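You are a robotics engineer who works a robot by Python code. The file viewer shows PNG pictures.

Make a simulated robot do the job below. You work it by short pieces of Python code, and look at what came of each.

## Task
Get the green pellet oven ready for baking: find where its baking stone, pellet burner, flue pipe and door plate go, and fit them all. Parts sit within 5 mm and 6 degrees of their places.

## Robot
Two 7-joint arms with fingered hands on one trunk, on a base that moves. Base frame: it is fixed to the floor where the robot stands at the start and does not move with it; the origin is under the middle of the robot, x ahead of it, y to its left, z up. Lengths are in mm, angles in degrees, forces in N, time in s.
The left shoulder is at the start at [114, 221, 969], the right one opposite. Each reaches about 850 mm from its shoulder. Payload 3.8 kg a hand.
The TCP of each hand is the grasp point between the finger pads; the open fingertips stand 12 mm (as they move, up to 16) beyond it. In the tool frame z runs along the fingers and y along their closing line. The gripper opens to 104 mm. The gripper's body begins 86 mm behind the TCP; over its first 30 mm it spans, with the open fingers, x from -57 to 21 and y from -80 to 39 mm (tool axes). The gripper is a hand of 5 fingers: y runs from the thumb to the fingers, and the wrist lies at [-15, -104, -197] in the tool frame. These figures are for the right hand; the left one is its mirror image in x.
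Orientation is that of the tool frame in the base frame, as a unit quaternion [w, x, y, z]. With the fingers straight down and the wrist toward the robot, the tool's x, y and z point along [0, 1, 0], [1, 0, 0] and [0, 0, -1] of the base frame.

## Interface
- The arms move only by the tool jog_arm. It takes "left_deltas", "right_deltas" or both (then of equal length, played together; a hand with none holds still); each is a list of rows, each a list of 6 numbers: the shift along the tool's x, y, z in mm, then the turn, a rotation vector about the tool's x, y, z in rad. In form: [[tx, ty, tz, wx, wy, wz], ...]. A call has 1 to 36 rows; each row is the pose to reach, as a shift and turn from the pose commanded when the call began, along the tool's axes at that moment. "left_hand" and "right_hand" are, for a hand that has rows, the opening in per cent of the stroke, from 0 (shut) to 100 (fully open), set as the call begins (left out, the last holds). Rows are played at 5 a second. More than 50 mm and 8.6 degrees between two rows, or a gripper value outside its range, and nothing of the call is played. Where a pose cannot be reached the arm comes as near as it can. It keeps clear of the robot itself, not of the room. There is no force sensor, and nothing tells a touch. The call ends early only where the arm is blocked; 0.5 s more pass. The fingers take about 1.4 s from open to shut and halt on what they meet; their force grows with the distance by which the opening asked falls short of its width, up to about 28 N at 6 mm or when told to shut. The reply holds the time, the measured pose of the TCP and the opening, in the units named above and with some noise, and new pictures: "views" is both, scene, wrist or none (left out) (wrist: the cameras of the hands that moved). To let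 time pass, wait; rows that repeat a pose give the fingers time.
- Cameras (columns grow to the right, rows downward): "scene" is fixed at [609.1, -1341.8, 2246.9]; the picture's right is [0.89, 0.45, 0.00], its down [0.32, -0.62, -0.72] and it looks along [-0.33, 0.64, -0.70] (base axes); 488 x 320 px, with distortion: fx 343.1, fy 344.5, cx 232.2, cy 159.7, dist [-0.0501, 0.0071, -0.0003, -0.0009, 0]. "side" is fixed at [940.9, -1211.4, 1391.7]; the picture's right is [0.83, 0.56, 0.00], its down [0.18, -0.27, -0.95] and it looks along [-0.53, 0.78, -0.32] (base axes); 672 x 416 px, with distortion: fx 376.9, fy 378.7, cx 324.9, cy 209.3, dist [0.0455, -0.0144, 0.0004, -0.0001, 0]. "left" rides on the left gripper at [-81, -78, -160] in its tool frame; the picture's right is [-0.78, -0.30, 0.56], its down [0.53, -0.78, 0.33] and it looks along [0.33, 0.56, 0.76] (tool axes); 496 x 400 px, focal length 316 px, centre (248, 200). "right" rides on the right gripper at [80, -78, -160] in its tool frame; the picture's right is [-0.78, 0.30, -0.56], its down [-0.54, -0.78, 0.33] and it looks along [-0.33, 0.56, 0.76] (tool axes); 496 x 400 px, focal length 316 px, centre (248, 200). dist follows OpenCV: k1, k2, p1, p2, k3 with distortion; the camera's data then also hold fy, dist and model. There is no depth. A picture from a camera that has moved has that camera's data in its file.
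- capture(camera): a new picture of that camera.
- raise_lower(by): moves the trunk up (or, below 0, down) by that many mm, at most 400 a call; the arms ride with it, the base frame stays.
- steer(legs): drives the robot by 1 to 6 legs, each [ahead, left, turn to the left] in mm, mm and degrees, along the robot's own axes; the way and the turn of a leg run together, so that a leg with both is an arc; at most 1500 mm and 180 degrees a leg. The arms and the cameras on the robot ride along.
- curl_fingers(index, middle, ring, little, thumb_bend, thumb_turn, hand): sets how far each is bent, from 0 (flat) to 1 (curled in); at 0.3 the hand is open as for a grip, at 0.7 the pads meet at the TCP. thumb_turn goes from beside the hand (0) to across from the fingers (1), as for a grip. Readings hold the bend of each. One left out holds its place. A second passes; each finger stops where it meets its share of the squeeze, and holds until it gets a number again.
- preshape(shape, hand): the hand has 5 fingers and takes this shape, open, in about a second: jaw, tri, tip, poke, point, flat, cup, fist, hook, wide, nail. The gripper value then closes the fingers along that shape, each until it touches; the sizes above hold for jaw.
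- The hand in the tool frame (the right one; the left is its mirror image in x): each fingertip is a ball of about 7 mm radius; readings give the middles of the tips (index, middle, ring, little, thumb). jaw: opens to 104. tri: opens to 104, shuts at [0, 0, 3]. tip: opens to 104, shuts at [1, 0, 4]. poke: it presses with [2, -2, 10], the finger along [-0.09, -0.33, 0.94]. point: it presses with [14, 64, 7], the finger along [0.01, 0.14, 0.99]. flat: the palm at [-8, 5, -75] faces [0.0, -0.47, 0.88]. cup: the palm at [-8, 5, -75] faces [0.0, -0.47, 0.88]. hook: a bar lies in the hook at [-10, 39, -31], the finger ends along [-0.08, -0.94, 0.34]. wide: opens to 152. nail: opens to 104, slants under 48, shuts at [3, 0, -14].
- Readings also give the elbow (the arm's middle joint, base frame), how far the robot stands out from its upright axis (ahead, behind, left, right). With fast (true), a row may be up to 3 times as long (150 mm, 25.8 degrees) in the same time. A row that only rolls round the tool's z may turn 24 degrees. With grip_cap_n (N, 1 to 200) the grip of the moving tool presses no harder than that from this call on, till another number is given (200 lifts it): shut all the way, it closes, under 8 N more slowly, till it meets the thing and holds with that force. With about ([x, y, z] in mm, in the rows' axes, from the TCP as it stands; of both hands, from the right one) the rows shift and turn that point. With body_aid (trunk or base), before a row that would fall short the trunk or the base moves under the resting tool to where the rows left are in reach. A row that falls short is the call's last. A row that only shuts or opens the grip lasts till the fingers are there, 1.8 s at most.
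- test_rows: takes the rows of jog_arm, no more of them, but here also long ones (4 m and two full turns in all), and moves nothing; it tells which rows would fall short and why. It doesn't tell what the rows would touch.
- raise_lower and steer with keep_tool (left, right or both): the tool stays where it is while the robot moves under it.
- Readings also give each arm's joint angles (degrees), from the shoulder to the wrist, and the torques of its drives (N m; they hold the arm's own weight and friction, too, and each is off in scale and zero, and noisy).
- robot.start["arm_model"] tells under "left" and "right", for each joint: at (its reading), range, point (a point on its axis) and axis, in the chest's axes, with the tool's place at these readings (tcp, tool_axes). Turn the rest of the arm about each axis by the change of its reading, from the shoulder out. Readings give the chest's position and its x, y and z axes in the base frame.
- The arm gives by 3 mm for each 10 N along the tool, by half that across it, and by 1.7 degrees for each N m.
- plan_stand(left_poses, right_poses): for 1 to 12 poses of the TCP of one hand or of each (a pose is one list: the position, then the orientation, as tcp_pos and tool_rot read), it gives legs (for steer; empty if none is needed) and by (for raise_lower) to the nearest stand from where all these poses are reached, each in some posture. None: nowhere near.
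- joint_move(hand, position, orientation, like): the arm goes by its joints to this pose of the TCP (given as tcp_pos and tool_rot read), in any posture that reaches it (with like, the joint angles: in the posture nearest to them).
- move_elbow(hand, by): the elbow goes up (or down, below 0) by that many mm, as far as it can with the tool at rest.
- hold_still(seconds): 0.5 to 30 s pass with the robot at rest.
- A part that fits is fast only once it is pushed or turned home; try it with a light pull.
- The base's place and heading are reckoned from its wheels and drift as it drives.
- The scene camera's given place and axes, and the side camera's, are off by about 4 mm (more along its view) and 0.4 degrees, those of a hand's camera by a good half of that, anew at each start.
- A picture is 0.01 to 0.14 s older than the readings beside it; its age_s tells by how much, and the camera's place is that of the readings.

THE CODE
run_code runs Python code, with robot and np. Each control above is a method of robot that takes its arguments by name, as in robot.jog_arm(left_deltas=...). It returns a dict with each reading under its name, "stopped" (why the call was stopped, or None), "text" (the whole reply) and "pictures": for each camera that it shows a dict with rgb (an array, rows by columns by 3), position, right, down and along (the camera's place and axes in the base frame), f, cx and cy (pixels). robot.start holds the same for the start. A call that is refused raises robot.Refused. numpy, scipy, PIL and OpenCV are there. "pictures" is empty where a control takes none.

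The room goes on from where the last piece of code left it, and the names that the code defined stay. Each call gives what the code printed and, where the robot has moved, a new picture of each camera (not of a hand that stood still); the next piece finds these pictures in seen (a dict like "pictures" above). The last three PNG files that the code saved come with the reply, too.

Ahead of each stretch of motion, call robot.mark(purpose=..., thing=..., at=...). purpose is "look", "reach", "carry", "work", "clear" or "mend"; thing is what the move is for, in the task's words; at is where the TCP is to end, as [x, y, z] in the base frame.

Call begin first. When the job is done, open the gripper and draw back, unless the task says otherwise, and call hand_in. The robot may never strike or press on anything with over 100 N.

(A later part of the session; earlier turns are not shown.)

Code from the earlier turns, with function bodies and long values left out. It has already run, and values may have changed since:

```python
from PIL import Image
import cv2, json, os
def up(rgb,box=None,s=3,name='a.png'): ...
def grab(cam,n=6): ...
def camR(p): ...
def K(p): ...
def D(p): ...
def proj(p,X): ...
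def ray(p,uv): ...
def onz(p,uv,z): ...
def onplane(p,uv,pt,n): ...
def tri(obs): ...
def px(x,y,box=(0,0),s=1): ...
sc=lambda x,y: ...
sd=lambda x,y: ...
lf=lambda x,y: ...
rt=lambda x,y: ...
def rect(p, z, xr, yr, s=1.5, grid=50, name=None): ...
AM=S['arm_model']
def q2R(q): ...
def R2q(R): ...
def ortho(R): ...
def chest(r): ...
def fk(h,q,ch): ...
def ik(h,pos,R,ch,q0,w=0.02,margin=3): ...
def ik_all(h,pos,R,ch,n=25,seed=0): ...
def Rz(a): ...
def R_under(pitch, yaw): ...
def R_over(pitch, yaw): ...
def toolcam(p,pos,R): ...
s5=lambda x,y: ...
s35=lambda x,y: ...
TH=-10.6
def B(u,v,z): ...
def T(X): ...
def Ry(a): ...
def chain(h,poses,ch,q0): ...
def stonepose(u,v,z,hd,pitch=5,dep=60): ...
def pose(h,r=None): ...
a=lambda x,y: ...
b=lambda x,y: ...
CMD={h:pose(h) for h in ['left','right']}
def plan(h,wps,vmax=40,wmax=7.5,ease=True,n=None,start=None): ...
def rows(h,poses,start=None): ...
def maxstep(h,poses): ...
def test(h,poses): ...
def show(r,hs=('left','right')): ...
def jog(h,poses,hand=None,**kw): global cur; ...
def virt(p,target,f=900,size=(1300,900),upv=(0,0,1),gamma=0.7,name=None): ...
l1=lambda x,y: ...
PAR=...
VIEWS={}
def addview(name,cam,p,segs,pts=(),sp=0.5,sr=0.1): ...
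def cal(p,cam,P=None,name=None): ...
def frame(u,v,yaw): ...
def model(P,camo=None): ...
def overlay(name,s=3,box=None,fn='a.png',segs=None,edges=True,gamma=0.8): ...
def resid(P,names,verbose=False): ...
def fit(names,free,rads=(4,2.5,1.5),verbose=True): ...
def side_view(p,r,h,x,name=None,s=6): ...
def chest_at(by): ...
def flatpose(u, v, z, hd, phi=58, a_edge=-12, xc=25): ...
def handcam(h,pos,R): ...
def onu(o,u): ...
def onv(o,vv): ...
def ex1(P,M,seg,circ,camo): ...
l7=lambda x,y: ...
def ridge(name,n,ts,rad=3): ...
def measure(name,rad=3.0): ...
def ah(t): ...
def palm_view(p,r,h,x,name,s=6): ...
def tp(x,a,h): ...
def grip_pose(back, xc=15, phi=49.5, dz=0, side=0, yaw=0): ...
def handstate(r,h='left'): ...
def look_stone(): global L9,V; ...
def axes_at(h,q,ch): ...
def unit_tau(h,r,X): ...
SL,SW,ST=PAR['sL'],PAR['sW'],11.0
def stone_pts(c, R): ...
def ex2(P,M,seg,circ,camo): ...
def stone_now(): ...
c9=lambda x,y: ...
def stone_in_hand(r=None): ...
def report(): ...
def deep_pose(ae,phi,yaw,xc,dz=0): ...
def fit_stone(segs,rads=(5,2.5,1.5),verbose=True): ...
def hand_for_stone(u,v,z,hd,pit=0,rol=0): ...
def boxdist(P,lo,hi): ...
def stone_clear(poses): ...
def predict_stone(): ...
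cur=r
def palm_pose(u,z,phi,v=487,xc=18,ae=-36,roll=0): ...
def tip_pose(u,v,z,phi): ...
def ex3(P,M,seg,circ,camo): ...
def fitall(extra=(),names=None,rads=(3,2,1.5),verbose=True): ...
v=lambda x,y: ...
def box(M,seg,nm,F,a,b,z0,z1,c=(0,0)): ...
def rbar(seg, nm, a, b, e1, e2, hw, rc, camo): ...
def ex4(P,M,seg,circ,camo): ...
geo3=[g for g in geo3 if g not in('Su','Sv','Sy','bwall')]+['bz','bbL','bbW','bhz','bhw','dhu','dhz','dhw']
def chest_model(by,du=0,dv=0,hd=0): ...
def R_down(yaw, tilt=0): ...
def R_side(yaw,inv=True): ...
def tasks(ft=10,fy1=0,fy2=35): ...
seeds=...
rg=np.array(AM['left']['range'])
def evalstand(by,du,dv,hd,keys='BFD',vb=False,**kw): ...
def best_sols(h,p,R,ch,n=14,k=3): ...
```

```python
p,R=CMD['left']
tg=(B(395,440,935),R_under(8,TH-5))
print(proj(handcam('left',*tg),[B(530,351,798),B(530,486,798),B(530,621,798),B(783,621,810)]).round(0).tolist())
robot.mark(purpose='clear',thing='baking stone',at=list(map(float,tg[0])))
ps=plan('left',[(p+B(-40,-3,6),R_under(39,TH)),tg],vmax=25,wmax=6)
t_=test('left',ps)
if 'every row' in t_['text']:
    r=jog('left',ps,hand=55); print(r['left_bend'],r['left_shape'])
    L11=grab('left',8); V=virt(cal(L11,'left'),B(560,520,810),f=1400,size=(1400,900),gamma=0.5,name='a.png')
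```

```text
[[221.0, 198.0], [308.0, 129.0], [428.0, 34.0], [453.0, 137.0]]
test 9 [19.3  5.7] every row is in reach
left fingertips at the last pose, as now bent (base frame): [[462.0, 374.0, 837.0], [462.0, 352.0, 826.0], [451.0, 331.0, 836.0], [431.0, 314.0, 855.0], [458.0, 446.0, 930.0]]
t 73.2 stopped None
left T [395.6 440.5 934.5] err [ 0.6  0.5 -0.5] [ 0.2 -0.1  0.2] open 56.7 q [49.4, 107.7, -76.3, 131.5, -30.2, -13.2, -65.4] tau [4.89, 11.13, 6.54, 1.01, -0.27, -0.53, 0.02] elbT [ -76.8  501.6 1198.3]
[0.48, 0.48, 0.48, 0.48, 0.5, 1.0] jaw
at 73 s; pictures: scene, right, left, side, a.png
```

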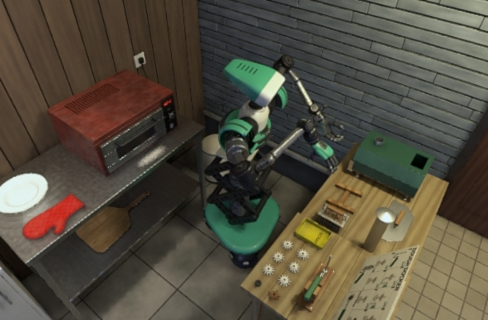

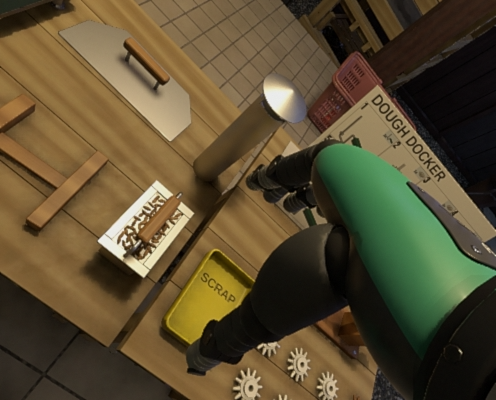

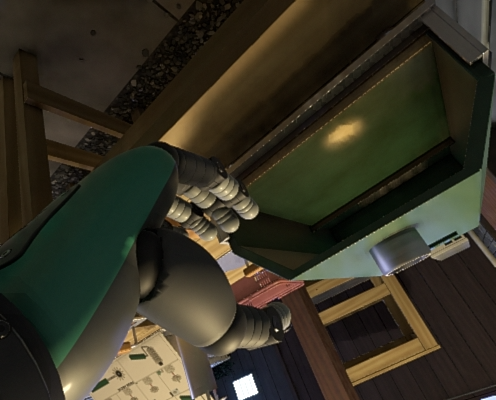

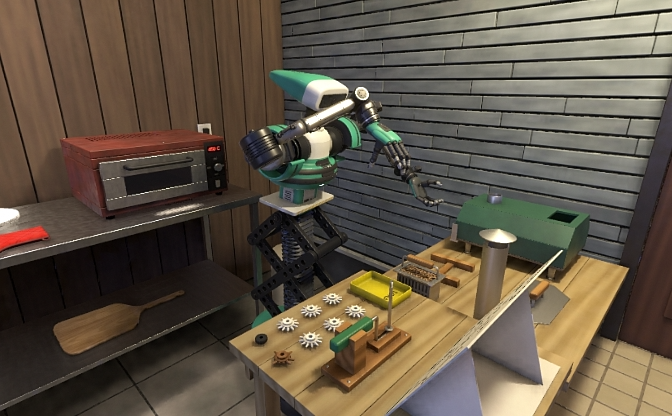

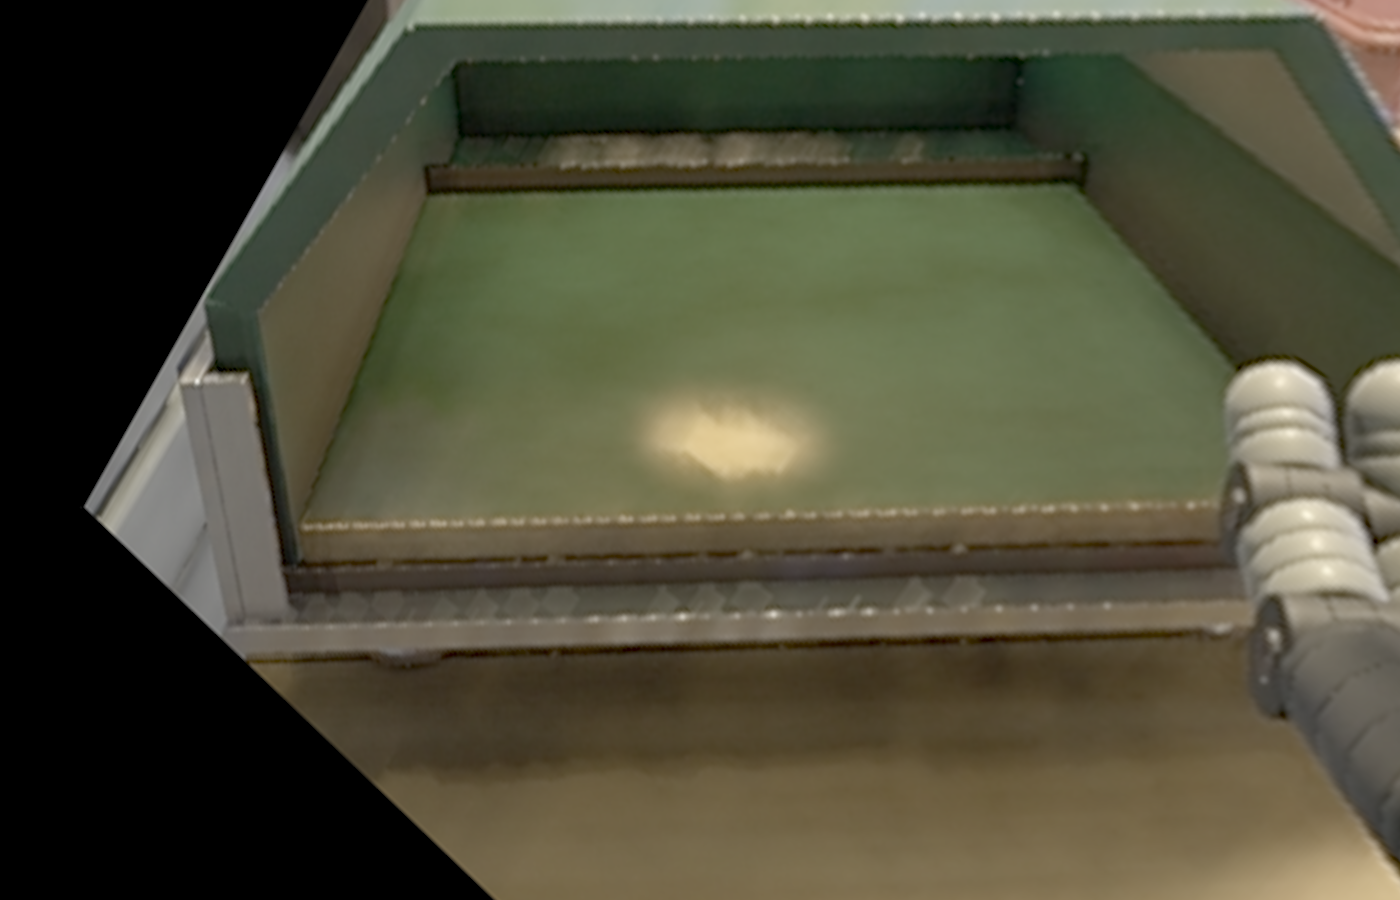

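```python
PAR.update(Su=656.5,Sv=488,Sz=PAR['zf']+5.6,Sy=0,Sp=0,Sr=0,bwall=369); ST=11.2
addview('L11','left',L11,[('sillb',0.25,0.9,1.2),('sillt',0.25,0.9,1.5),('bil',0.2,0.9),('bol',0.45,0.9),('isl',0.1,0.9),('itop',0.05,0.95),('otn',0.05,0.95,1.5),('isr',0.3,0.9),('osnr',0.05,0.5),('stopl',0.6,0.9),('stopr',0.6,0.9),('stopt',0.1,0.9,1.5),('Sn',0.25,0.97,1.5),('Sf',0.1,0.95,1.5),('Sr',0.4,0.9),('Sl',0.1,0.9),('ffb',0.25,0.95,1.5),('csl',0.3,0.8),('csr',0.3,0.8)])
fit(['L11'],['L11_%d'%i for i in range(6)]+['Su','Sv','Sy','stp','zst'],rads=(2,1.5,1.2))
print('rear edge rel. mouth',PAR['Su']-SL/2-PAR['ou'],'far edge rel. mouth',PAR['Su']+SL/2-PAR['ou'],'stop',PAR['stp'])
c=cal(L11,'left',name='L11'); V=virt(c,B(530,590,805),f=5000,size=(1300,600),gamma=0.5); M=model(PAR,V['position']); im=V['rgb'].copy()
for n in ['Sn','Snb','Sl','ffront','ffb','ivl','sillt']:
    for q in proj(V,M[n](np.linspace(0,1,40))): cv2.circle(im,(int(q[0]),int(q[1])),1,(255,0,255) if n[0]=='S' else (0,255,255),-1)
Image.fromarray(im).save('a.png')
V=virt(c,B(783,490,810),f=3000,size=(1500,300),gamma=0.5); im=V['rgb'].copy()
for n in ['Sf','stopt','stopl','stopr']:
    for q in proj(V,M[n](np.linspace(0,1,40))): cv2.circle(im,(int(q[0]),int(q[1])),1,(255,0,255) if n[0]=='S' else (0,255,255),-1)
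Image.fromarray(im).save('b.png')
```

```text
L11  sillb:-0.1/0.1 sillt:-0.2/0.2 bil:-0.4/0.3 bol:0.0/0.1 isl:0.4/0.4 itop:0.3/0.2 otn:-0.1/0.1 isr:-0.4/0.1 osnr:-0.2/0.2 stopl:0.0/0.1 stopr:0.1/0.0 stopt:-0.1/0.5 Sn:0.1/0.1 Sf:-0.1/0.1 Sr:0.2/0.1 Sl:-0.1/0.1 ffb:0.8/0.2 csl:0.1/0.2 csr:-0.1/0.1
Su=656.19(0.5) Sv=488.51(0.2) Sy=0.25(0.2) stp=256.75(1.7) zst=820.70(0.7)
rear edge rel. mouth 1.2393900489011003 far edge rel. mouth 250.77130517076137 stop 256.7482326111643
at 73 s; pictures: a.png, b.png
```

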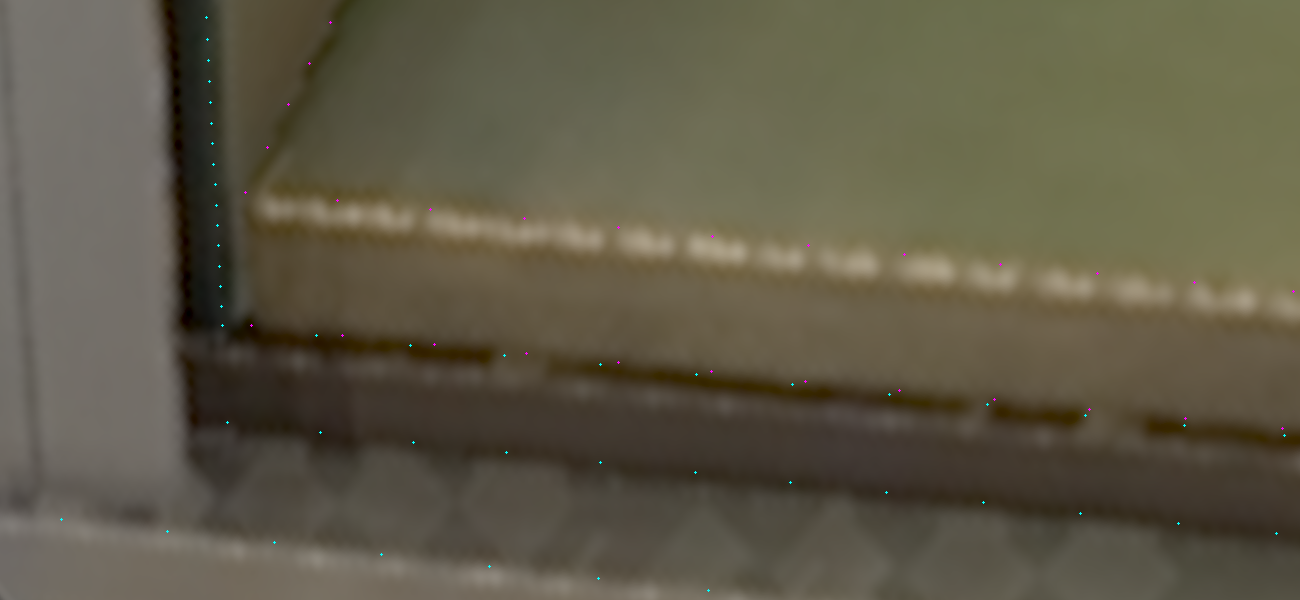

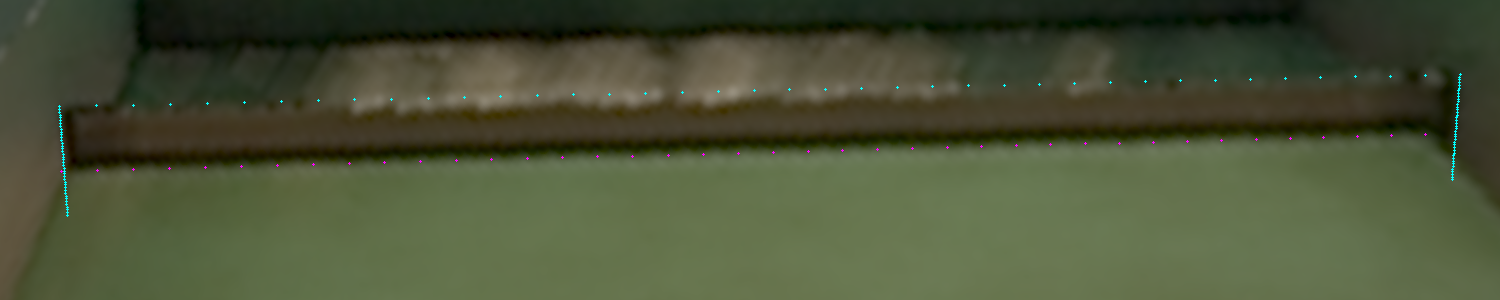

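```python
import inspect
sc=grab('scene',4); sd=grab('side',4); rr=grab('right',4)
Image.fromarray(np.asarray(sc['rgb']).astype('uint8')).resize((1464,960),Image.BICUBIC).save('a.png')
Image.fromarray(np.asarray(sd['rgb']).astype('uint8')).resize((1344,832),Image.BICUBIC).save('b.png')
Image.fromarray(np.asarray(rr['rgb']).astype('uint8')).resize((992,800),Image.BICUBIC).save('c.png')
print(cur.keys()); print(cur['text'])
```

```text
dict_keys(['stopped', 'text', 't', 'left_tcp_pos', 'left_tool_rot', 'left_opening', 'left_shape', 'left_bend', 'left_fingertips', 'left_joint angles', 'left_joint torques', 'left_elbow', 'right_tcp_pos', 'right_tool_rot', 'right_opening', 'right_shape', 'right_bend', 'right_fingertips', 'right_joint angles', 'right_joint torques', 'right_elbow', "left joints allow a turn about the tool's z of", 'trunk travel left (down, up)', 'robot x, y, heading', 'stands out', 'chest position', 'chest axes', 'pictures'])
t: 73.2
left_tcp_pos: [469.9, 360.2, 934.5]
left_tool_rot: [-0.459, 0.396, -0.522, 0.6]
left_opening: 56.7
left_shape: jaw
left_bend: [0.48, 0.48, 0.48, 0.48, 0.5, 1.0]
left_fingertips: [[-5.9, 36.2, 3.3], [11.3, 35.3, 3.9], [27.5, 35.9, -0.2], [42.4, 38.4, -12.3], [0.5, -35.9, 3.1]]
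left_joint angles: [49.4, 107.7, -76.3, 131.5, -30.2, -13.2, -65.4]
left_joint torques: [4.89, 11.13, 6.54, 1.01, -0.27, -0.53, 0.02]
left_elbow: [16.8, 507.2, 1198.3]
right_tcp_pos: [466.5, -172.2, 1140.5]
right_tool_rot: [0.0, 0.707, 0.707, 0.0]
right_opening: 103.6
right_shape: jaw
right_bend: [0.3, 0.3, 0.3, 0.3, 0.3, 0.97]
right_fingertips: [[6.0, 58.6, 2.5], [-11.2, 59.4, 3.4], [-27.8, 59.2, 0.2], [-42.8, 57.6, -18.6], [-0.6, -58.6, 1.8]]
right_joint angles: [118.3, 58.6, -77.7, 119.3, -98.5, 92.4, -120.5]
right_joint torques: [10.11, -0.72, 7.55, -1.56, -0.68, -0.3, 0.25]
right_elbow: [214.4, -454.1, 1216.9]
left joints allow a turn about the tool's z of: [150.0, -360.0]
trunk travel left (down, up): [-225.0, 231.0]
robot x, y, heading: [0.4, 0.5, -0.1]
stands out: [542.0, 317.0, 574.0, 524.0]
chest position: [11.0, 0.3, 1152.6]
chest axes: [[0.99, 0.0, -0.1407], [0.0, 1.0, -0.0002], [0.1407, 0.0002, 0.99]]
at 73 s; pictures: a.png, b.png, c.png
```

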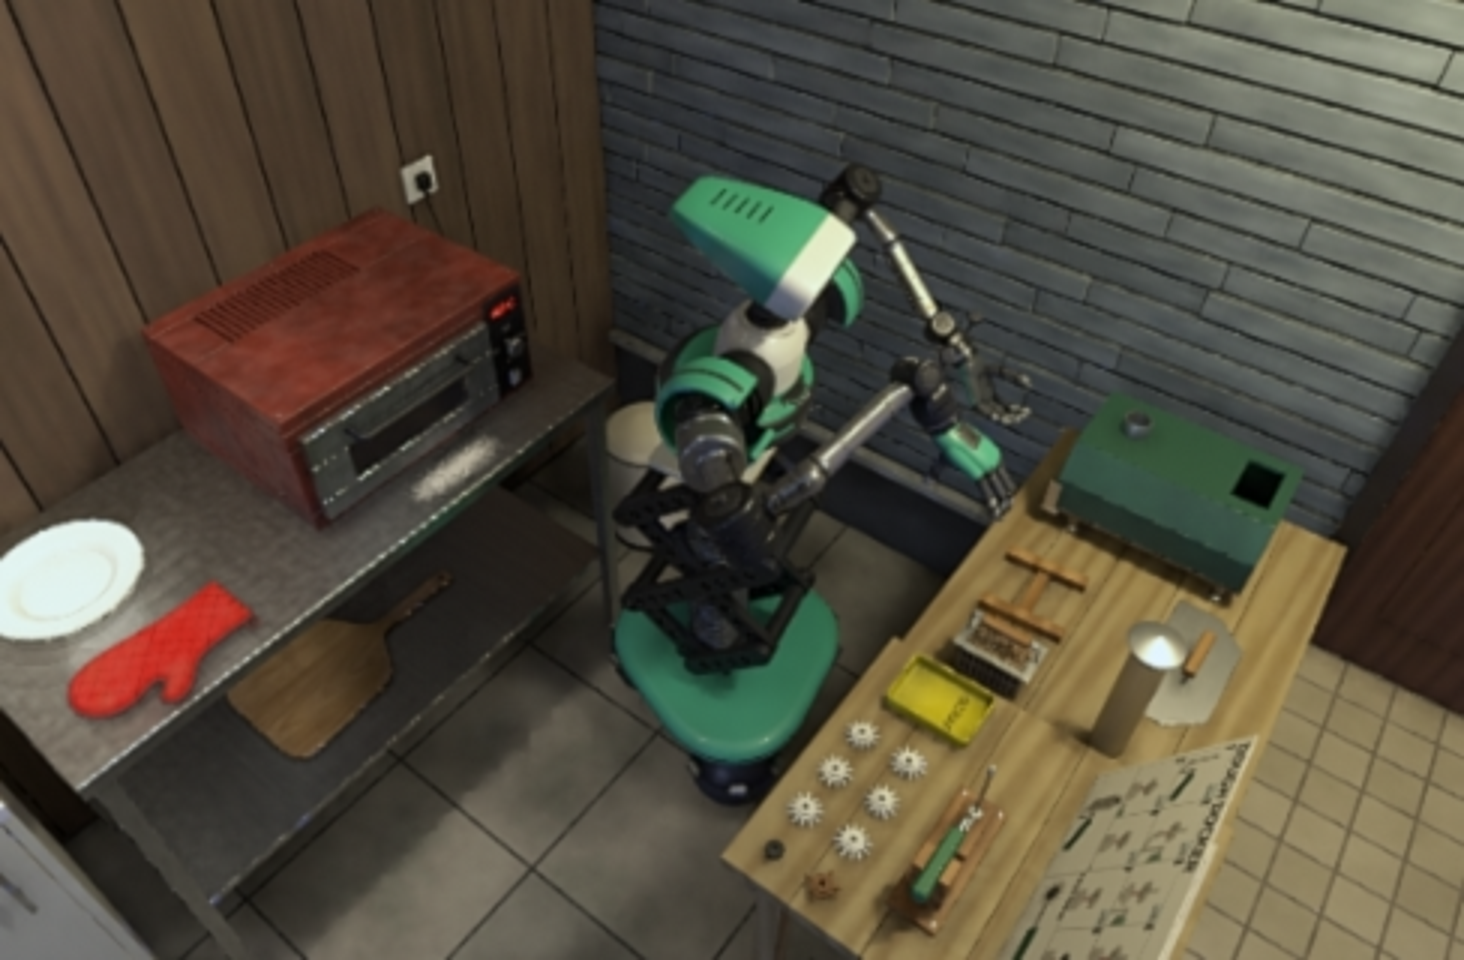

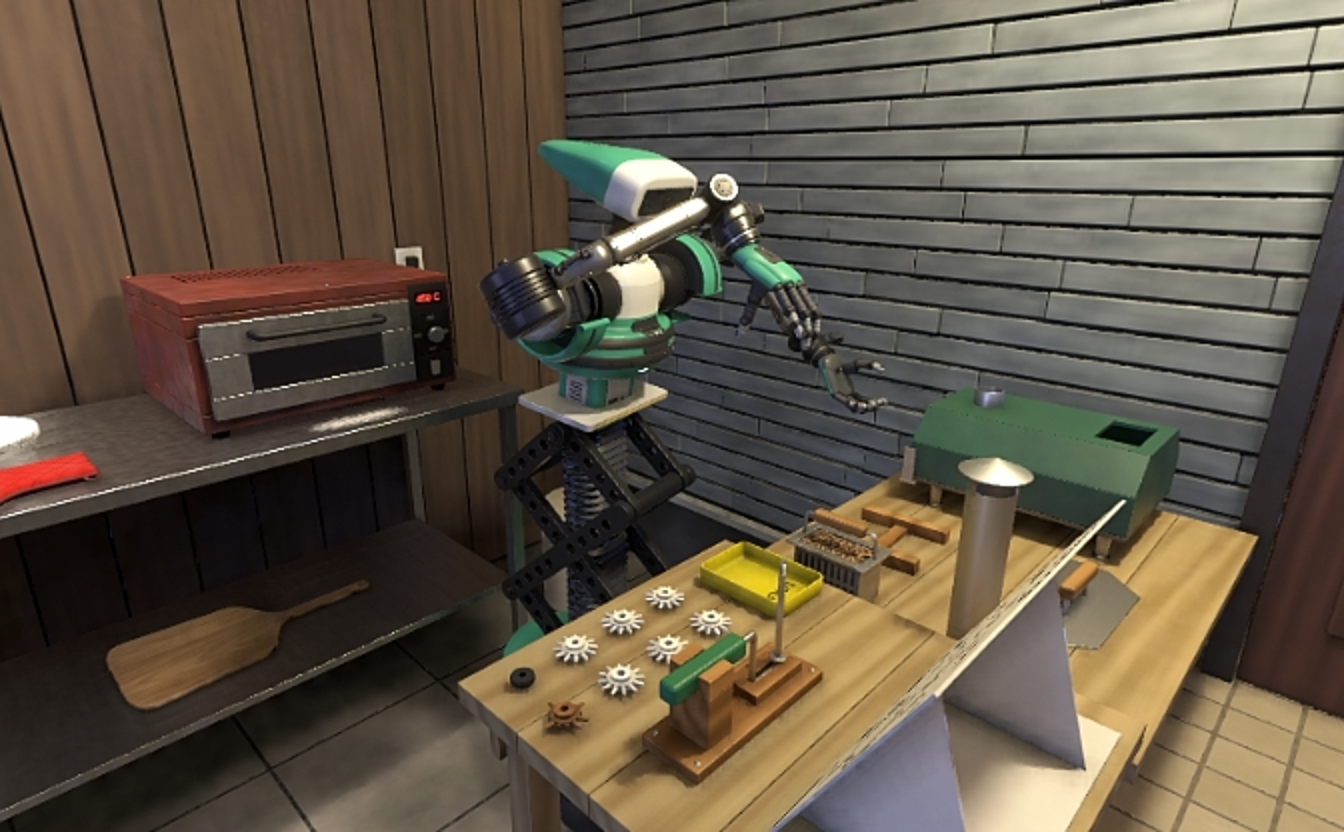

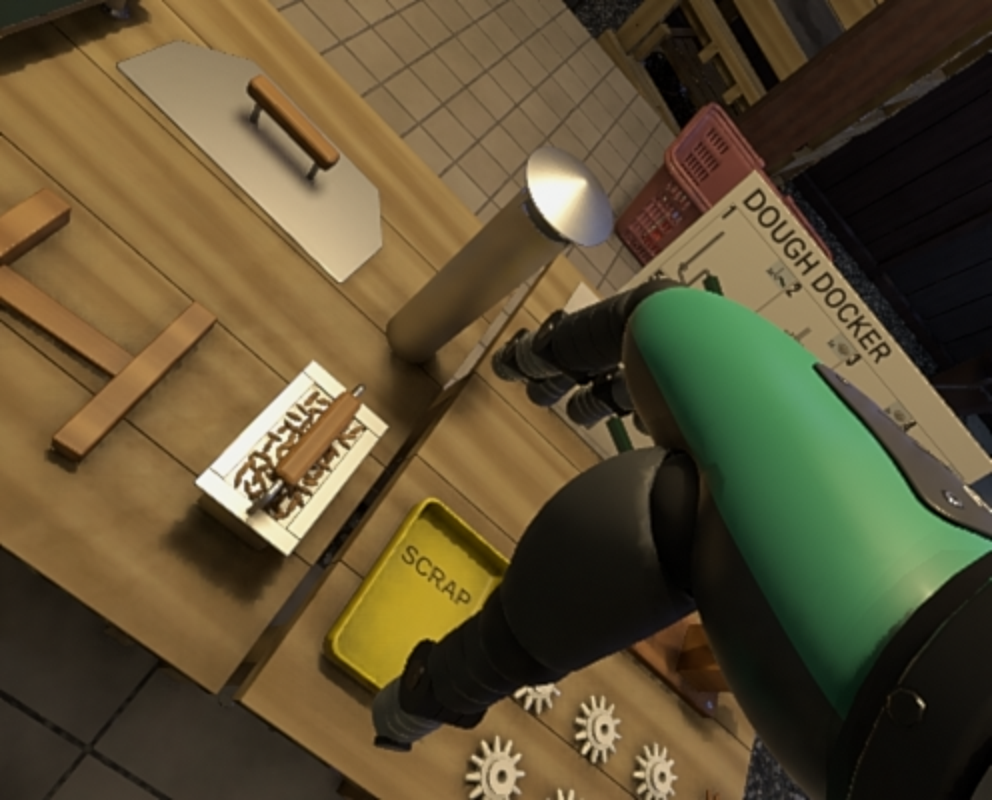

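```python
print(seeds); print(np.array(AM['left']['range']))
for by in (150,230):
    for du in (180,200,220):
        print(by,du,evalstand(by,du,0,TH,fy2=15))
print(evalstand(150,200,0,TH,vb=True,fy2=15))
```

```text
{'B': [[60, 20, -80, 70, 60, -70, 20]], 'F': [[60, 10, -80, 60, 90, -30, 90], [60, 10, -80, 60, -30, 30, 170]], 'D': [[60, 20, -80, 60, 70, -50, 40]]}
[[ -66.  170.]
 [ -23.  147.]
 [-147.  147.]
 [   2.  144.]
 [-164.  164.]
 [-115.  115.]
 [-172.  172.]]
150 180 {'B': (0, 34, 449), 'F': (0, 8, 510), 'D': (72, 3, 514)}
150 200 {'B': (0, 35, 461), 'F': (0, 4, 513), 'D': (77, 3, 513)}
150 220 {'B': (0, 31, 471), 'F': (76, 3, 491), 'D': (82, 3, 512)}
230 180 {'B': (0, 34, 449), 'F': (0, 17, 502), 'D': (48, 3, 492)}
230 200 {'B': (0, 40, 461), 'F': (0, 13, 506), 'D': (76, 3, 514)}
230 220 {'B': (0, 35, 472), 'F': (0, 9, 509), 'D': (80, 3, 513)}
   B [ 64.  30. -69. 106.  77. -66. -23.] 0.0 elb [ 476.  344. 1010.] wr [ 620.   51. 1054.]
   B [ 78.  27. -60. 108.  88. -78. -15.] 0.0 elb [ 508.  333. 1069.] wr [ 620.   51. 1197.]
   B [ 80.  59. -49.  96.  88. -80.  -7.] 0.0 elb [ 415.  461. 1117.] wr [ 680.  329. 1262.]
   B [ 91.  54. -54.  54.  71. -75.  -5.] 0.1 elb [ 441.  442. 1145.] wr [ 745.  496. 1259.]
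   B [ 80.  57. -54.  59.  73. -65.  -3.] 0.0 elb [ 424.  453. 1110.] wr [ 746.  496. 1168.]
   F [  83.   20. -114.   86.  -49.  -45.   45.] 0.2 elb [ 518.  298. 1063.] wr [632.  39. 895.]
   F [100.  89. -99. 140. -18. -22.  13.] 0.2 elb [ 282.  513. 1146.] wr [ 511.  278. 1115.]
   F [108. 133. -99. 124. -11.  31.   5.] 0.1 elb [  73.  454. 1113.] wr [ 391.  536. 1125.]
   F [ 112.  134. -108.  122.  -11.   32.   -1.] 0.0 elb [  74.  451. 1095.] wr [ 391.  536. 1085.]
   D [ 70.  32. -77.  69.  32. -45.  53.] 0.1 elb [ 484.  350. 1031.] wr [758. 182. 961.]
   D [ 62.  86. -79. 139. -15. -54.  98.] 0.1 elb [ 293.  510. 1124.] wr [ 493.  265. 1034.]
   D [  81.  104. -144.  107. -105. -112.  169.] 26.7 elb [ 189.  509. 1142.] wr [304. 488. 834.]
   D [  75.   96. -144.  102. -100. -112.  169.] 76.5 elb [ 226.  513. 1133.] wr [302. 495. 813.]
{'B': (0, 35, 461), 'F': (0, 4, 513), 'D': (77, 3, 513)}
at 73 s; pictures: none, as the robot has not moved
```

```python
CMD['right']=pose('right')
DU=200
def pre(pT,R,du=DU,hd=TH):   # pose now, such that after the steer it is (pT,R)
    return Rz(-hd)@(pT-B(du,0,0)), Rz(-hd)@R
pp,Rp=pre(B(603,-50,955),R_down(-90))
print(pp,T(pp))
p0,R0=CMD['left']
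path=plan('left',[(pp,Rp)],vmax=42,wmax=8)
ch=chest(cur)
for q,e,p in chain('left',path,ch,cur['left_joint angles']): print(q.round(0),round(e,1),'elb',p[3].round(0),'wr',p[5].round(0))
test('left',path);
# also: can the burner be taken from here?
print(best_sols('left',B(605,-53,857),R_down(-90),ch))
```

```text
[403. -50. 955.] [405.3  25.  955. ]
[ 44. 108. -70. 133. -22. -15. -69.] 0.0 elb [  20.  507. 1206.] wr [ 263.  390. 1017.]
[ 34. 109. -59. 137.  -7. -20. -76.] 0.1 elb [  33.  506. 1216.] wr [ 264.  365. 1029.]
[ 27. 108. -48. 141.  12. -26. -83.] 1.3 elb [  47.  506. 1218.] wr [ 268.  333. 1046.]
[ 22. 102. -37. 141.  31. -34. -93.] 13.8 elb [  63.  510. 1196.] wr [ 285.  309. 1060.]
[  24.   91.  -32.  141.   44.  -48. -100.] 19.8 elb [  77.  514. 1145.] wr [ 299.  280. 1077.]
[ 30.  79. -32. 141.  49. -63. -99.] 19.4 elb [ 101.  505. 1090.] wr [ 308.  249. 1095.]
[ 37.  69. -35. 141.  50. -76. -94.] 13.7 elb [ 129.  488. 1054.] wr [ 313.  221. 1110.]
[ 41.  62. -37. 141.  52. -84. -87.] 4.3 elb [ 153.  470. 1031.] wr [ 313.  197. 1123.]
[ 45.  54. -38. 139.  54. -91. -79.] 0.0 elb [ 179.  448. 1013.] wr [ 320.  177. 1134.]
[ 48.  47. -40. 136.  56. -96. -73.] 0.0 elb [ 203.  424. 1000.] wr [ 332.  158. 1144.]
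[  50.   41.  -41.  132.   58. -100.  -66.] 0.0 elb [223. 400. 991.] wr [ 345.  140. 1152.]
[  52.   36.  -41.  129.   60. -102.  -59.] 0.0 elb [238. 377. 984.] wr [ 358.  124. 1159.]
[  53.   31.  -41.  125.   61. -103.  -52.] 0.0 elb [250. 355. 978.] wr [ 370.  110. 1163.]
[  53.   26.  -40.  122.   63. -104.  -46.] 0.0 elb [258. 334. 973.] wr [ 382.   97. 1165.]
[  53.   22.  -40.  119.   64. -103.  -40.] 0.0 elb [263. 315. 968.] wr [ 393.   86. 1165.]
[  53.   19.  -39.  116.   64. -102.  -35.] 0.0 elb [266. 297. 963.] wr [ 402.   75. 1163.]
[  52.   15.  -39.  113.   65. -101.  -29.] 0.0 elb [266. 281. 957.] wr [ 411.   65. 1159.]
[ 51.  13. -38. 111.  65. -99. -25.] 0.0 elb [265. 269. 952.] wr [ 416.   58. 1155.]
[ 51.  12. -38. 110.  65. -98. -23.] 0.0 elb [264. 264. 950.] wr [ 418.   54. 1152.]
test 19 [24.2  7.7] left hand would fall short: row 5, 6, 7, 8, 9 (row 5: joint 4 at its end (1 is at the shoulder); short by 22.0 mm and 7.0 degrees; another posture of the arm reaches the last pose; with body_aid the robot looks for a place from which the rows are in reach)
left fingertips at the last pose, as now bent (base frame): [[398.0, -86.0, 951.0], [415.0, -85.0, 951.0], [432.0, -86.0, 955.0], [447.0, -88.0, 967.0], [404.0, -14.0, 952.0]]
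[]
at 73 s; pictures: scene, side
```

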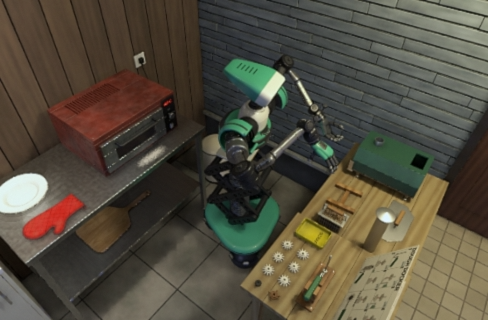

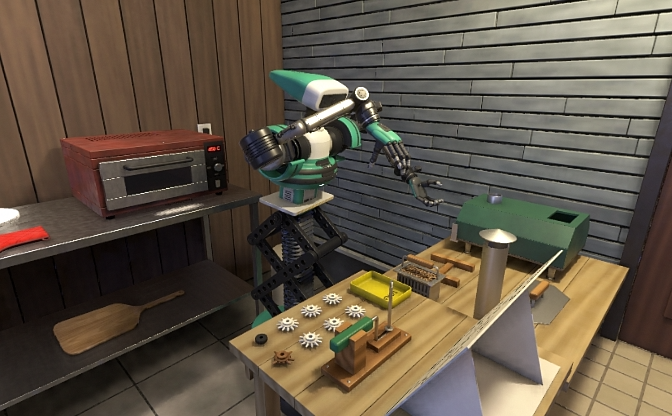

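```python
q0=np.array(cur['left_joint angles'])
qg,e=ik('left',pp,Rp,ch,[70,30,-60,115,80,-90,-25],w=0.05); print(qg.round(0),e)
for s in np.linspace(0,1,9):
    q=q0+(qg-q0)*s; p,R,pts=fk('left',q,ch); print(round(s,2),T(p).round(0),'z',T(R[:,2]).round(2),'y',T(R[:,1]).round(2),'elb',pts[3].round(0))
```

```text
[ 67.  26. -56. 110.  80. -81. -18.] 0.005583282423126287
0.0 [396. 441. 935.] z [ 1.  -0.1  0.1] y [ 0.1 -0.  -1. ] elb [  15.  508. 1198.]
0.12 [441. 437. 942.] z [1.  0.2 0.2] y [ 0.2 -0.3 -0.9] elb [  49.  515. 1160.]
0.25 [477. 424. 937.] z [0.9 0.4 0.1] y [ 0.3 -0.5 -0.8] elb [  87.  512. 1125.]
0.38 [504. 393. 923.] z [ 0.8  0.5 -0.1] y [ 0.4 -0.7 -0.6] elb [ 126.  500. 1093.]
0.5 [519. 341. 906.] z [ 0.8  0.6 -0.3] y [ 0.4 -0.8 -0.5] elb [ 165.  479. 1067.]
0.62 [519. 269. 895.] z [ 0.6  0.5 -0.6] y [ 0.4 -0.9 -0.3] elb [ 202.  451. 1046.]
0.75 [501. 185. 897.] z [ 0.5  0.3 -0.8] y [ 0.4 -0.9 -0.2] elb [ 237.  416. 1031.]
0.88 [463.  99. 917.] z [ 0.2  0.1 -1. ] y [ 0.3 -0.9 -0.1] elb [ 267.  374. 1022.]
1.0 [405.  25. 955.] z [ 0.  0. -1.] y [ 0.2 -1.  -0. ] elb [ 292.  328. 1020.]
at 73 s; pictures: none, as the robot has not moved
```

```python
Rm=[fk('left',q0+(qg-q0)*s,ch)[1] for s in (0.35,0.68)]
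wps=[(B(468,365,950),Rm[0]),(B(478,205,950),Rm[1]),(pp,Rp)]
path=plan('left',wps,vmax=42,wmax=8)
for (q,e,p),(pt,_) in zip(chain('left',path,ch,q0),path): print(T(pt).round(0),q.round(0),round(e,1),'elb',p[3].round(0))
test('left',path);
```

```text
[400. 439. 936.] [ 49. 107. -75. 131. -28. -13. -65.] 0.0 elb [  18.  509. 1196.]
[410. 436. 938.] [ 47. 105. -72. 132. -21. -15. -65.] 0.0 elb [  27.  511. 1191.]
[422. 430. 941.] [ 45. 102. -68. 132. -13. -18. -66.] 0.0 elb [  37.  512. 1182.]
[434. 422. 944.] [ 45.  99. -66. 132.  -5. -22. -65.] 0.0 elb [  48.  514. 1170.]
[445. 413. 946.] [ 46.  96. -65. 133.   0. -26. -64.] 0.0 elb [  59.  515. 1157.]
[453. 401. 948.] [ 47.  92. -64. 133.   4. -31. -61.] 0.0 elb [  71.  514. 1142.]
[461. 388. 949.] [ 48.  88. -63. 134.   7. -36. -57.] 0.0 elb [  84.  512. 1128.]
[466. 374. 950.] [ 49.  84. -62. 134.   8. -42. -52.] 0.0 elb [  98.  509. 1113.]
[469. 358. 950.] [ 50.  80. -61. 135.  13. -46. -49.] 0.0 elb [ 111.  505. 1101.]
[472. 339. 950.] [ 52.  76. -60. 135.  22. -51. -49.] 0.0 elb [ 127.  499. 1090.]
[474. 317. 950.] [ 55.  72. -58. 134.  28. -56. -47.] 0.0 elb [ 145.  490. 1079.]
[476. 292. 950.] [ 57.  66. -57. 133.  34. -61. -44.] 0.0 elb [ 165.  479. 1067.]
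[477. 265. 950.] [ 58.  61. -57. 131.  38. -65. -40.] 0.0 elb [ 185.  466. 1056.]
[478. 238. 950.] [ 60.  56. -56. 129.  42. -69. -35.] 0.0 elb [ 204.  450. 1047.]
[478. 211. 950.] [ 61.  51. -55. 127.  45. -71. -31.] 0.0 elb [ 220.  435. 1038.]
[476. 184. 950.] [ 62.  47. -54. 124.  52. -74. -29.] 0.0 elb [ 237.  417. 1034.]
[469. 155. 951.] [ 64.  42. -54. 121.  58. -77. -28.] 0.0 elb [ 253.  399. 1031.]
[457. 125. 951.] [ 65.  38. -53. 118.  64. -80. -27.] 0.0 elb [ 266.  381. 1028.]
[443.  94. 952.] [ 65.  33. -53. 115.  69. -82. -24.] 0.0 elb [ 276.  362. 1023.]
[426.  62. 954.] [ 65.  29. -53. 113.  74. -83. -21.] 0.0 elb [ 284.  343. 1017.]
[412.  37. 955.] [ 65.  26. -53. 111.  77. -83. -19.] 0.0 elb [ 288.  328. 1012.]
[405.  25. 955.] [ 64.  25. -53. 110.  78. -83. -18.] 0.0 elb [ 289.  321. 1009.]
test 22 [36.6  7.6] every row is in reach
left fingertips at the last pose, as now bent (base frame): [[398.0, -86.0, 951.0], [415.0, -85.0, 951.0], [432.0, -86.0, 955.0], [447.0, -88.0, 967.0], [404.0, -14.0, 952.0]]
at 73 s; pictures: scene, side
```

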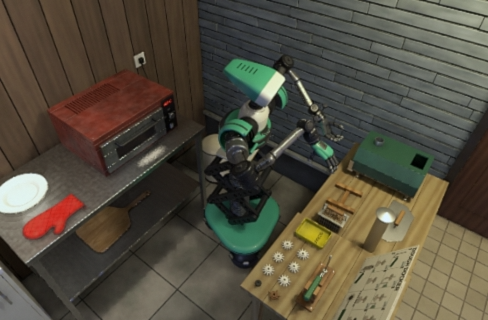

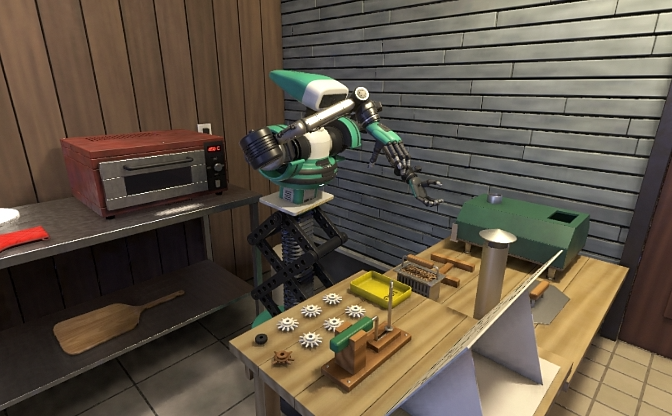

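```python
pl=grab('left',24)
pc=cal(pl,'left')
print(T(pc['position']),{k:round(PAR[k],1) for k in ['sL','sW','st','Su','Sv','Sz','Sy','stp','zst','zf','iw','bwall','ou','ov']})
Image.fromarray((255*(np.asarray(pl['rgb'])/255.)**0.6).astype('uint8')).resize((1240,1000),Image.BICUBIC).save('a.png')
q=virt(pc,B(640,470,805),f=1300,size=(1400,1000),gamma=0.45,name='b.png')
```

```text
[235.4 534.2 989.5] {'sL': 249.2, 'sW': 262.7, 'st': 11.3, 'Su': 656.2, 'Sv': 488.5, 'Sz': 804.5, 'Sy': 0.3, 'stp': 256.7, 'zst': 820.7, 'zf': 798.9, 'iw': 135.5, 'bwall': 369, 'ou': 530.2, 'ov': 485.9}
at 73 s; pictures: a.png, b.png
```

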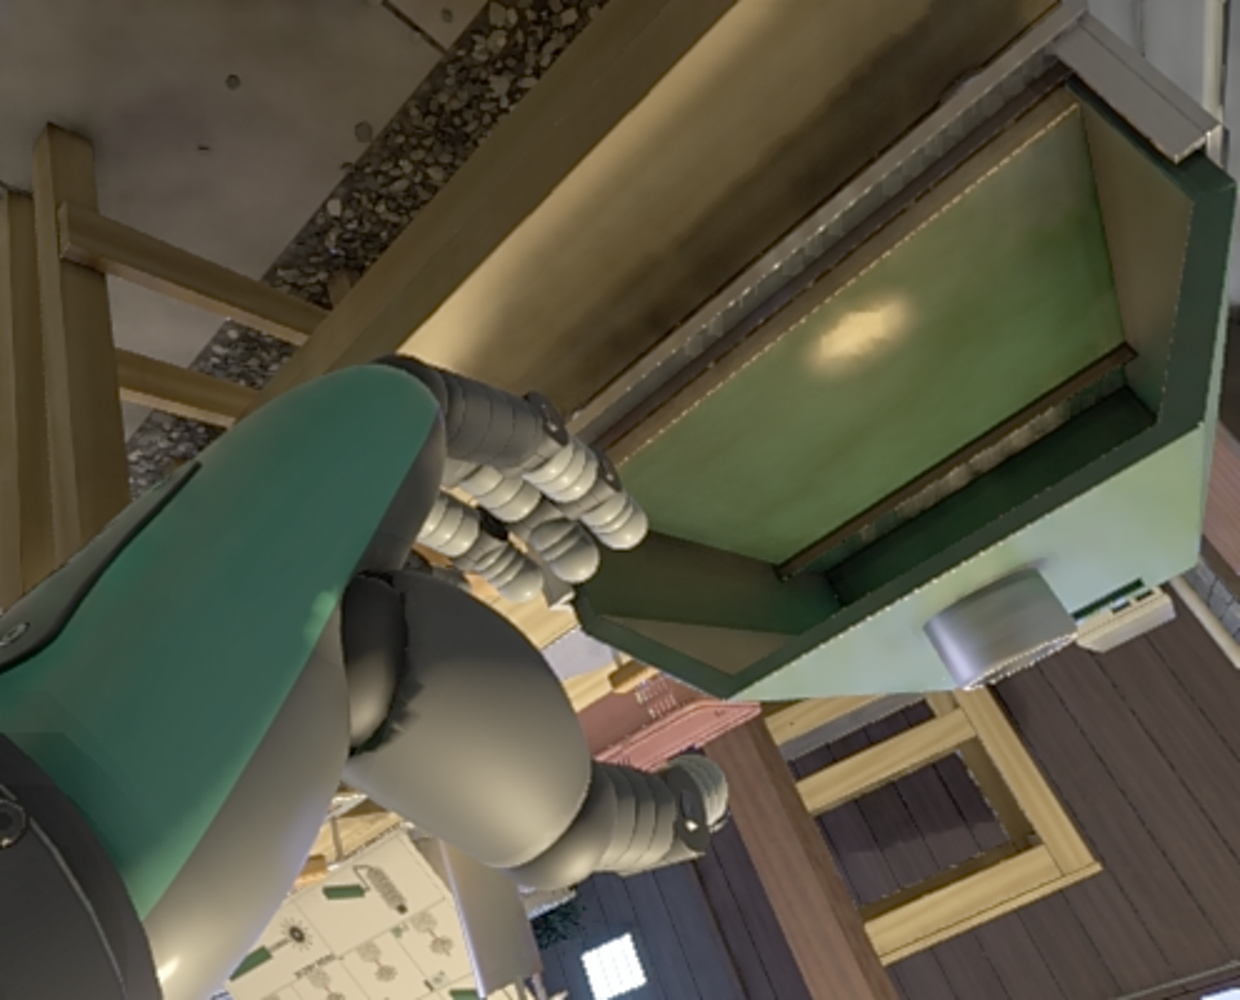

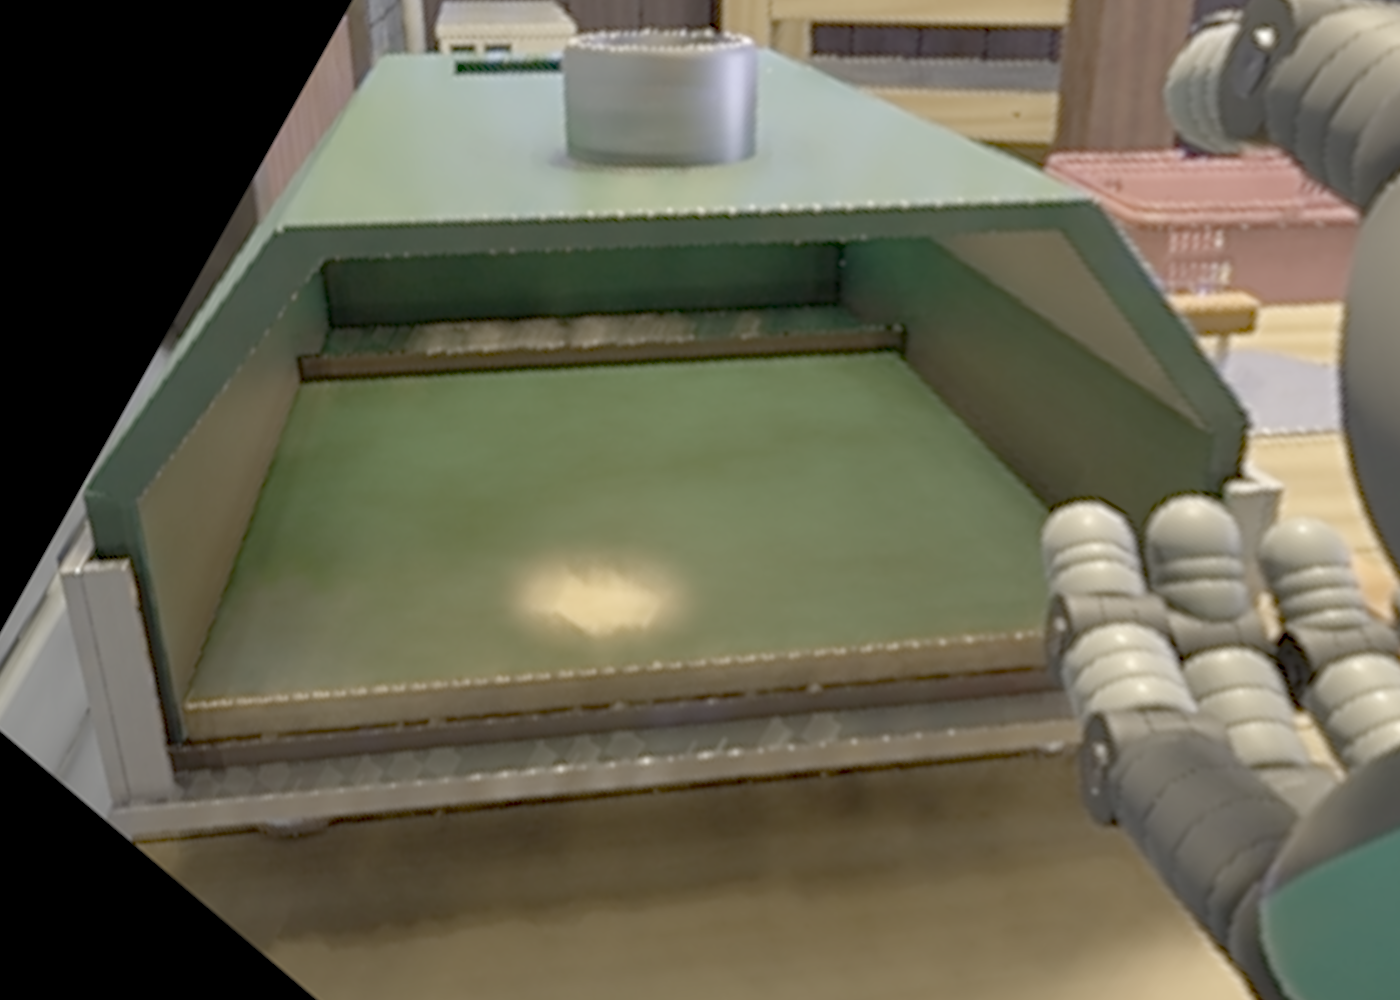

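```python
addview('L12','left',pl,VIEWS['L11']['segs']); print(VIEWS['L11']['segs'], VIEWS['L11'].get('ridges'))
Rq=R_under(-5,TH-3)
tipt=np.array([2.7,35.8,3.6])
def tipP(u,v,z): return B(u,v,z)-Rq@tipt
path=plan('left',[(tipP(470,480,830),Rq),(tipP(512,488,808),Rq)],vmax=30,wmax=6)
for (q,e,p),(pt,R_) in zip(chain('left',path,ch,q0),path): print(T(pt+R_@tipt).round(0),q.round(0),round(e,1),'elb',T(p[3]).round(0))
test('left',path+[(tipP(538,488,808),Rq)]);
```

```text
[('sillb', 0.25, 0.9, 1.2), ('sillt', 0.25, 0.9, 1.5), ('bil', 0.2, 0.9), ('bol', 0.45, 0.9), ('isl', 0.1, 0.9), ('itop', 0.05, 0.95), ('otn', 0.05, 0.95, 1.5), ('isr', 0.3, 0.9), ('osnr', 0.05, 0.5), ('stopl', 0.6, 0.9), ('stopr', 0.6, 0.9), ('stopt', 0.1, 0.9, 1.5), ('Sn', 0.25, 0.97, 1.5), ('Sf', 0.1, 0.95, 1.5), ('Sr', 0.4, 0.9), ('Sl', 0.1, 0.9), ('ffb', 0.25, 0.95, 1.5), ('csl', 0.3, 0.8), ('csr', 0.3, 0.8)] None
[408. 441. 893.] [ 47. 107. -74. 130. -28. -12. -67.] 0.0 elb [ -73.  504. 1197.]
[418. 451. 880.] [ 38. 105. -65. 126. -19. -11. -74.] 0.1 elb [ -57.  509. 1194.]
[432. 463. 863.] [ 21. 102. -48. 121.  -6. -10. -84.] 0.1 elb [ -34.  514. 1192.]
[448. 472. 847.] [ -5. 103. -23. 116.   3. -10. -90.] 0.1 elb [  -6.  516. 1194.]
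[466. 479. 833.] [-26. 108.  -4. 111.   7.  -9. -87.] 0.1 elb [  29.  514. 1203.]
[487. 483. 820.] [-40. 110.   9. 106.   6.  -8. -85.] 0.0 elb [  55.  512. 1196.]
[504. 486. 812.] [-49. 112.  17. 102.   5.  -7. -83.] 0.0 elb [  71.  511. 1188.]
[512. 488. 808.] [-52. 113.  20. 100.   5.  -7. -82.] 0.0 elb [  79.  509. 1185.]
test 9 [26.1  3. ] every row is in reach
left fingertips at the last pose, as now bent (base frame): [[622.0, 389.0, 809.0], [618.0, 373.0, 810.0], [610.0, 357.0, 809.0], [594.0, 346.0, 808.0], [625.0, 382.0, 881.0]]
at 73 s; pictures: scene, side
```

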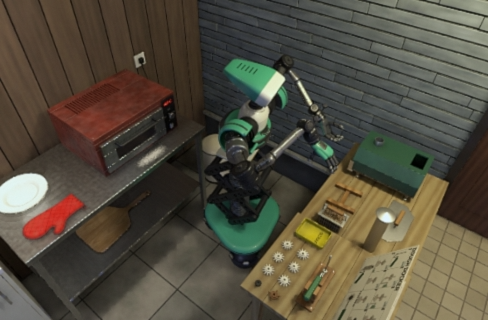

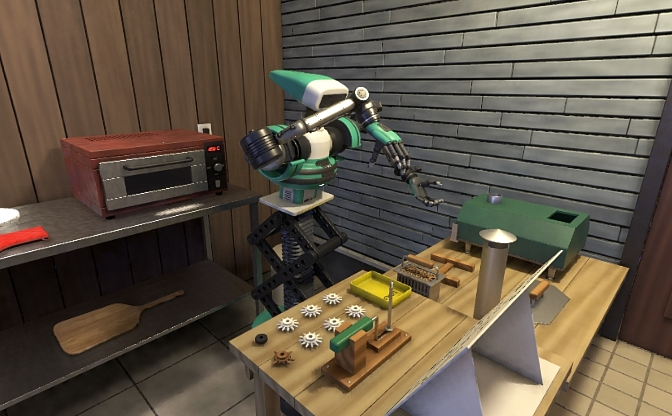

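```python
robot.mark(purpose='reach',thing='baking stone',at=list(map(float,tipP(516,488,808))))
path=plan('left',[(tipP(470,480,828),Rq),(tipP(516,488,808),Rq)],vmax=26,wmax=6)
r=jog('left',path)
p,R=pose('left'); print([T(p+R@np.array(t)).round(1) for t in r['left_fingertips']])
pl=grab('left',16); addview('L13','left',pl,[])
pc=cal(pl,'left'); print(T(pc['position']))
Image.fromarray((255*(np.asarray(pl['rgb'])/255.)**0.6).astype('uint8')).resize((1240,1000),Image.BICUBIC).save('a.png')
q=virt(pc,B(600,500,815),f=900,size=(1400,1000),gamma=0.45,name='b.png')
```

```text
t 75.5 stopped None
left T [516.8 492.  844.6] err [1.1 1.2 0.6] [-0.1  0.   0.3] open 56.7 q [-57.1, 110.4, 28.0, 98.7, 27.7, -7.9, -107.6] tau [12.31, 6.76, 7.48, -0.84, -0.04, 0.21, -0.02] elbT [  74.4  511.3 1171.3]
[array([517.2, 497.8, 808.2]), array([517.1, 480.6, 809.1]), array([512.2, 464.6, 808.9]), array([499.3, 450.3, 807.5]), array([523. , 491.2, 880.1])]
[370.  579.4 936.5]
at 75 s; pictures: scene, left, side, a.png, b.png
```

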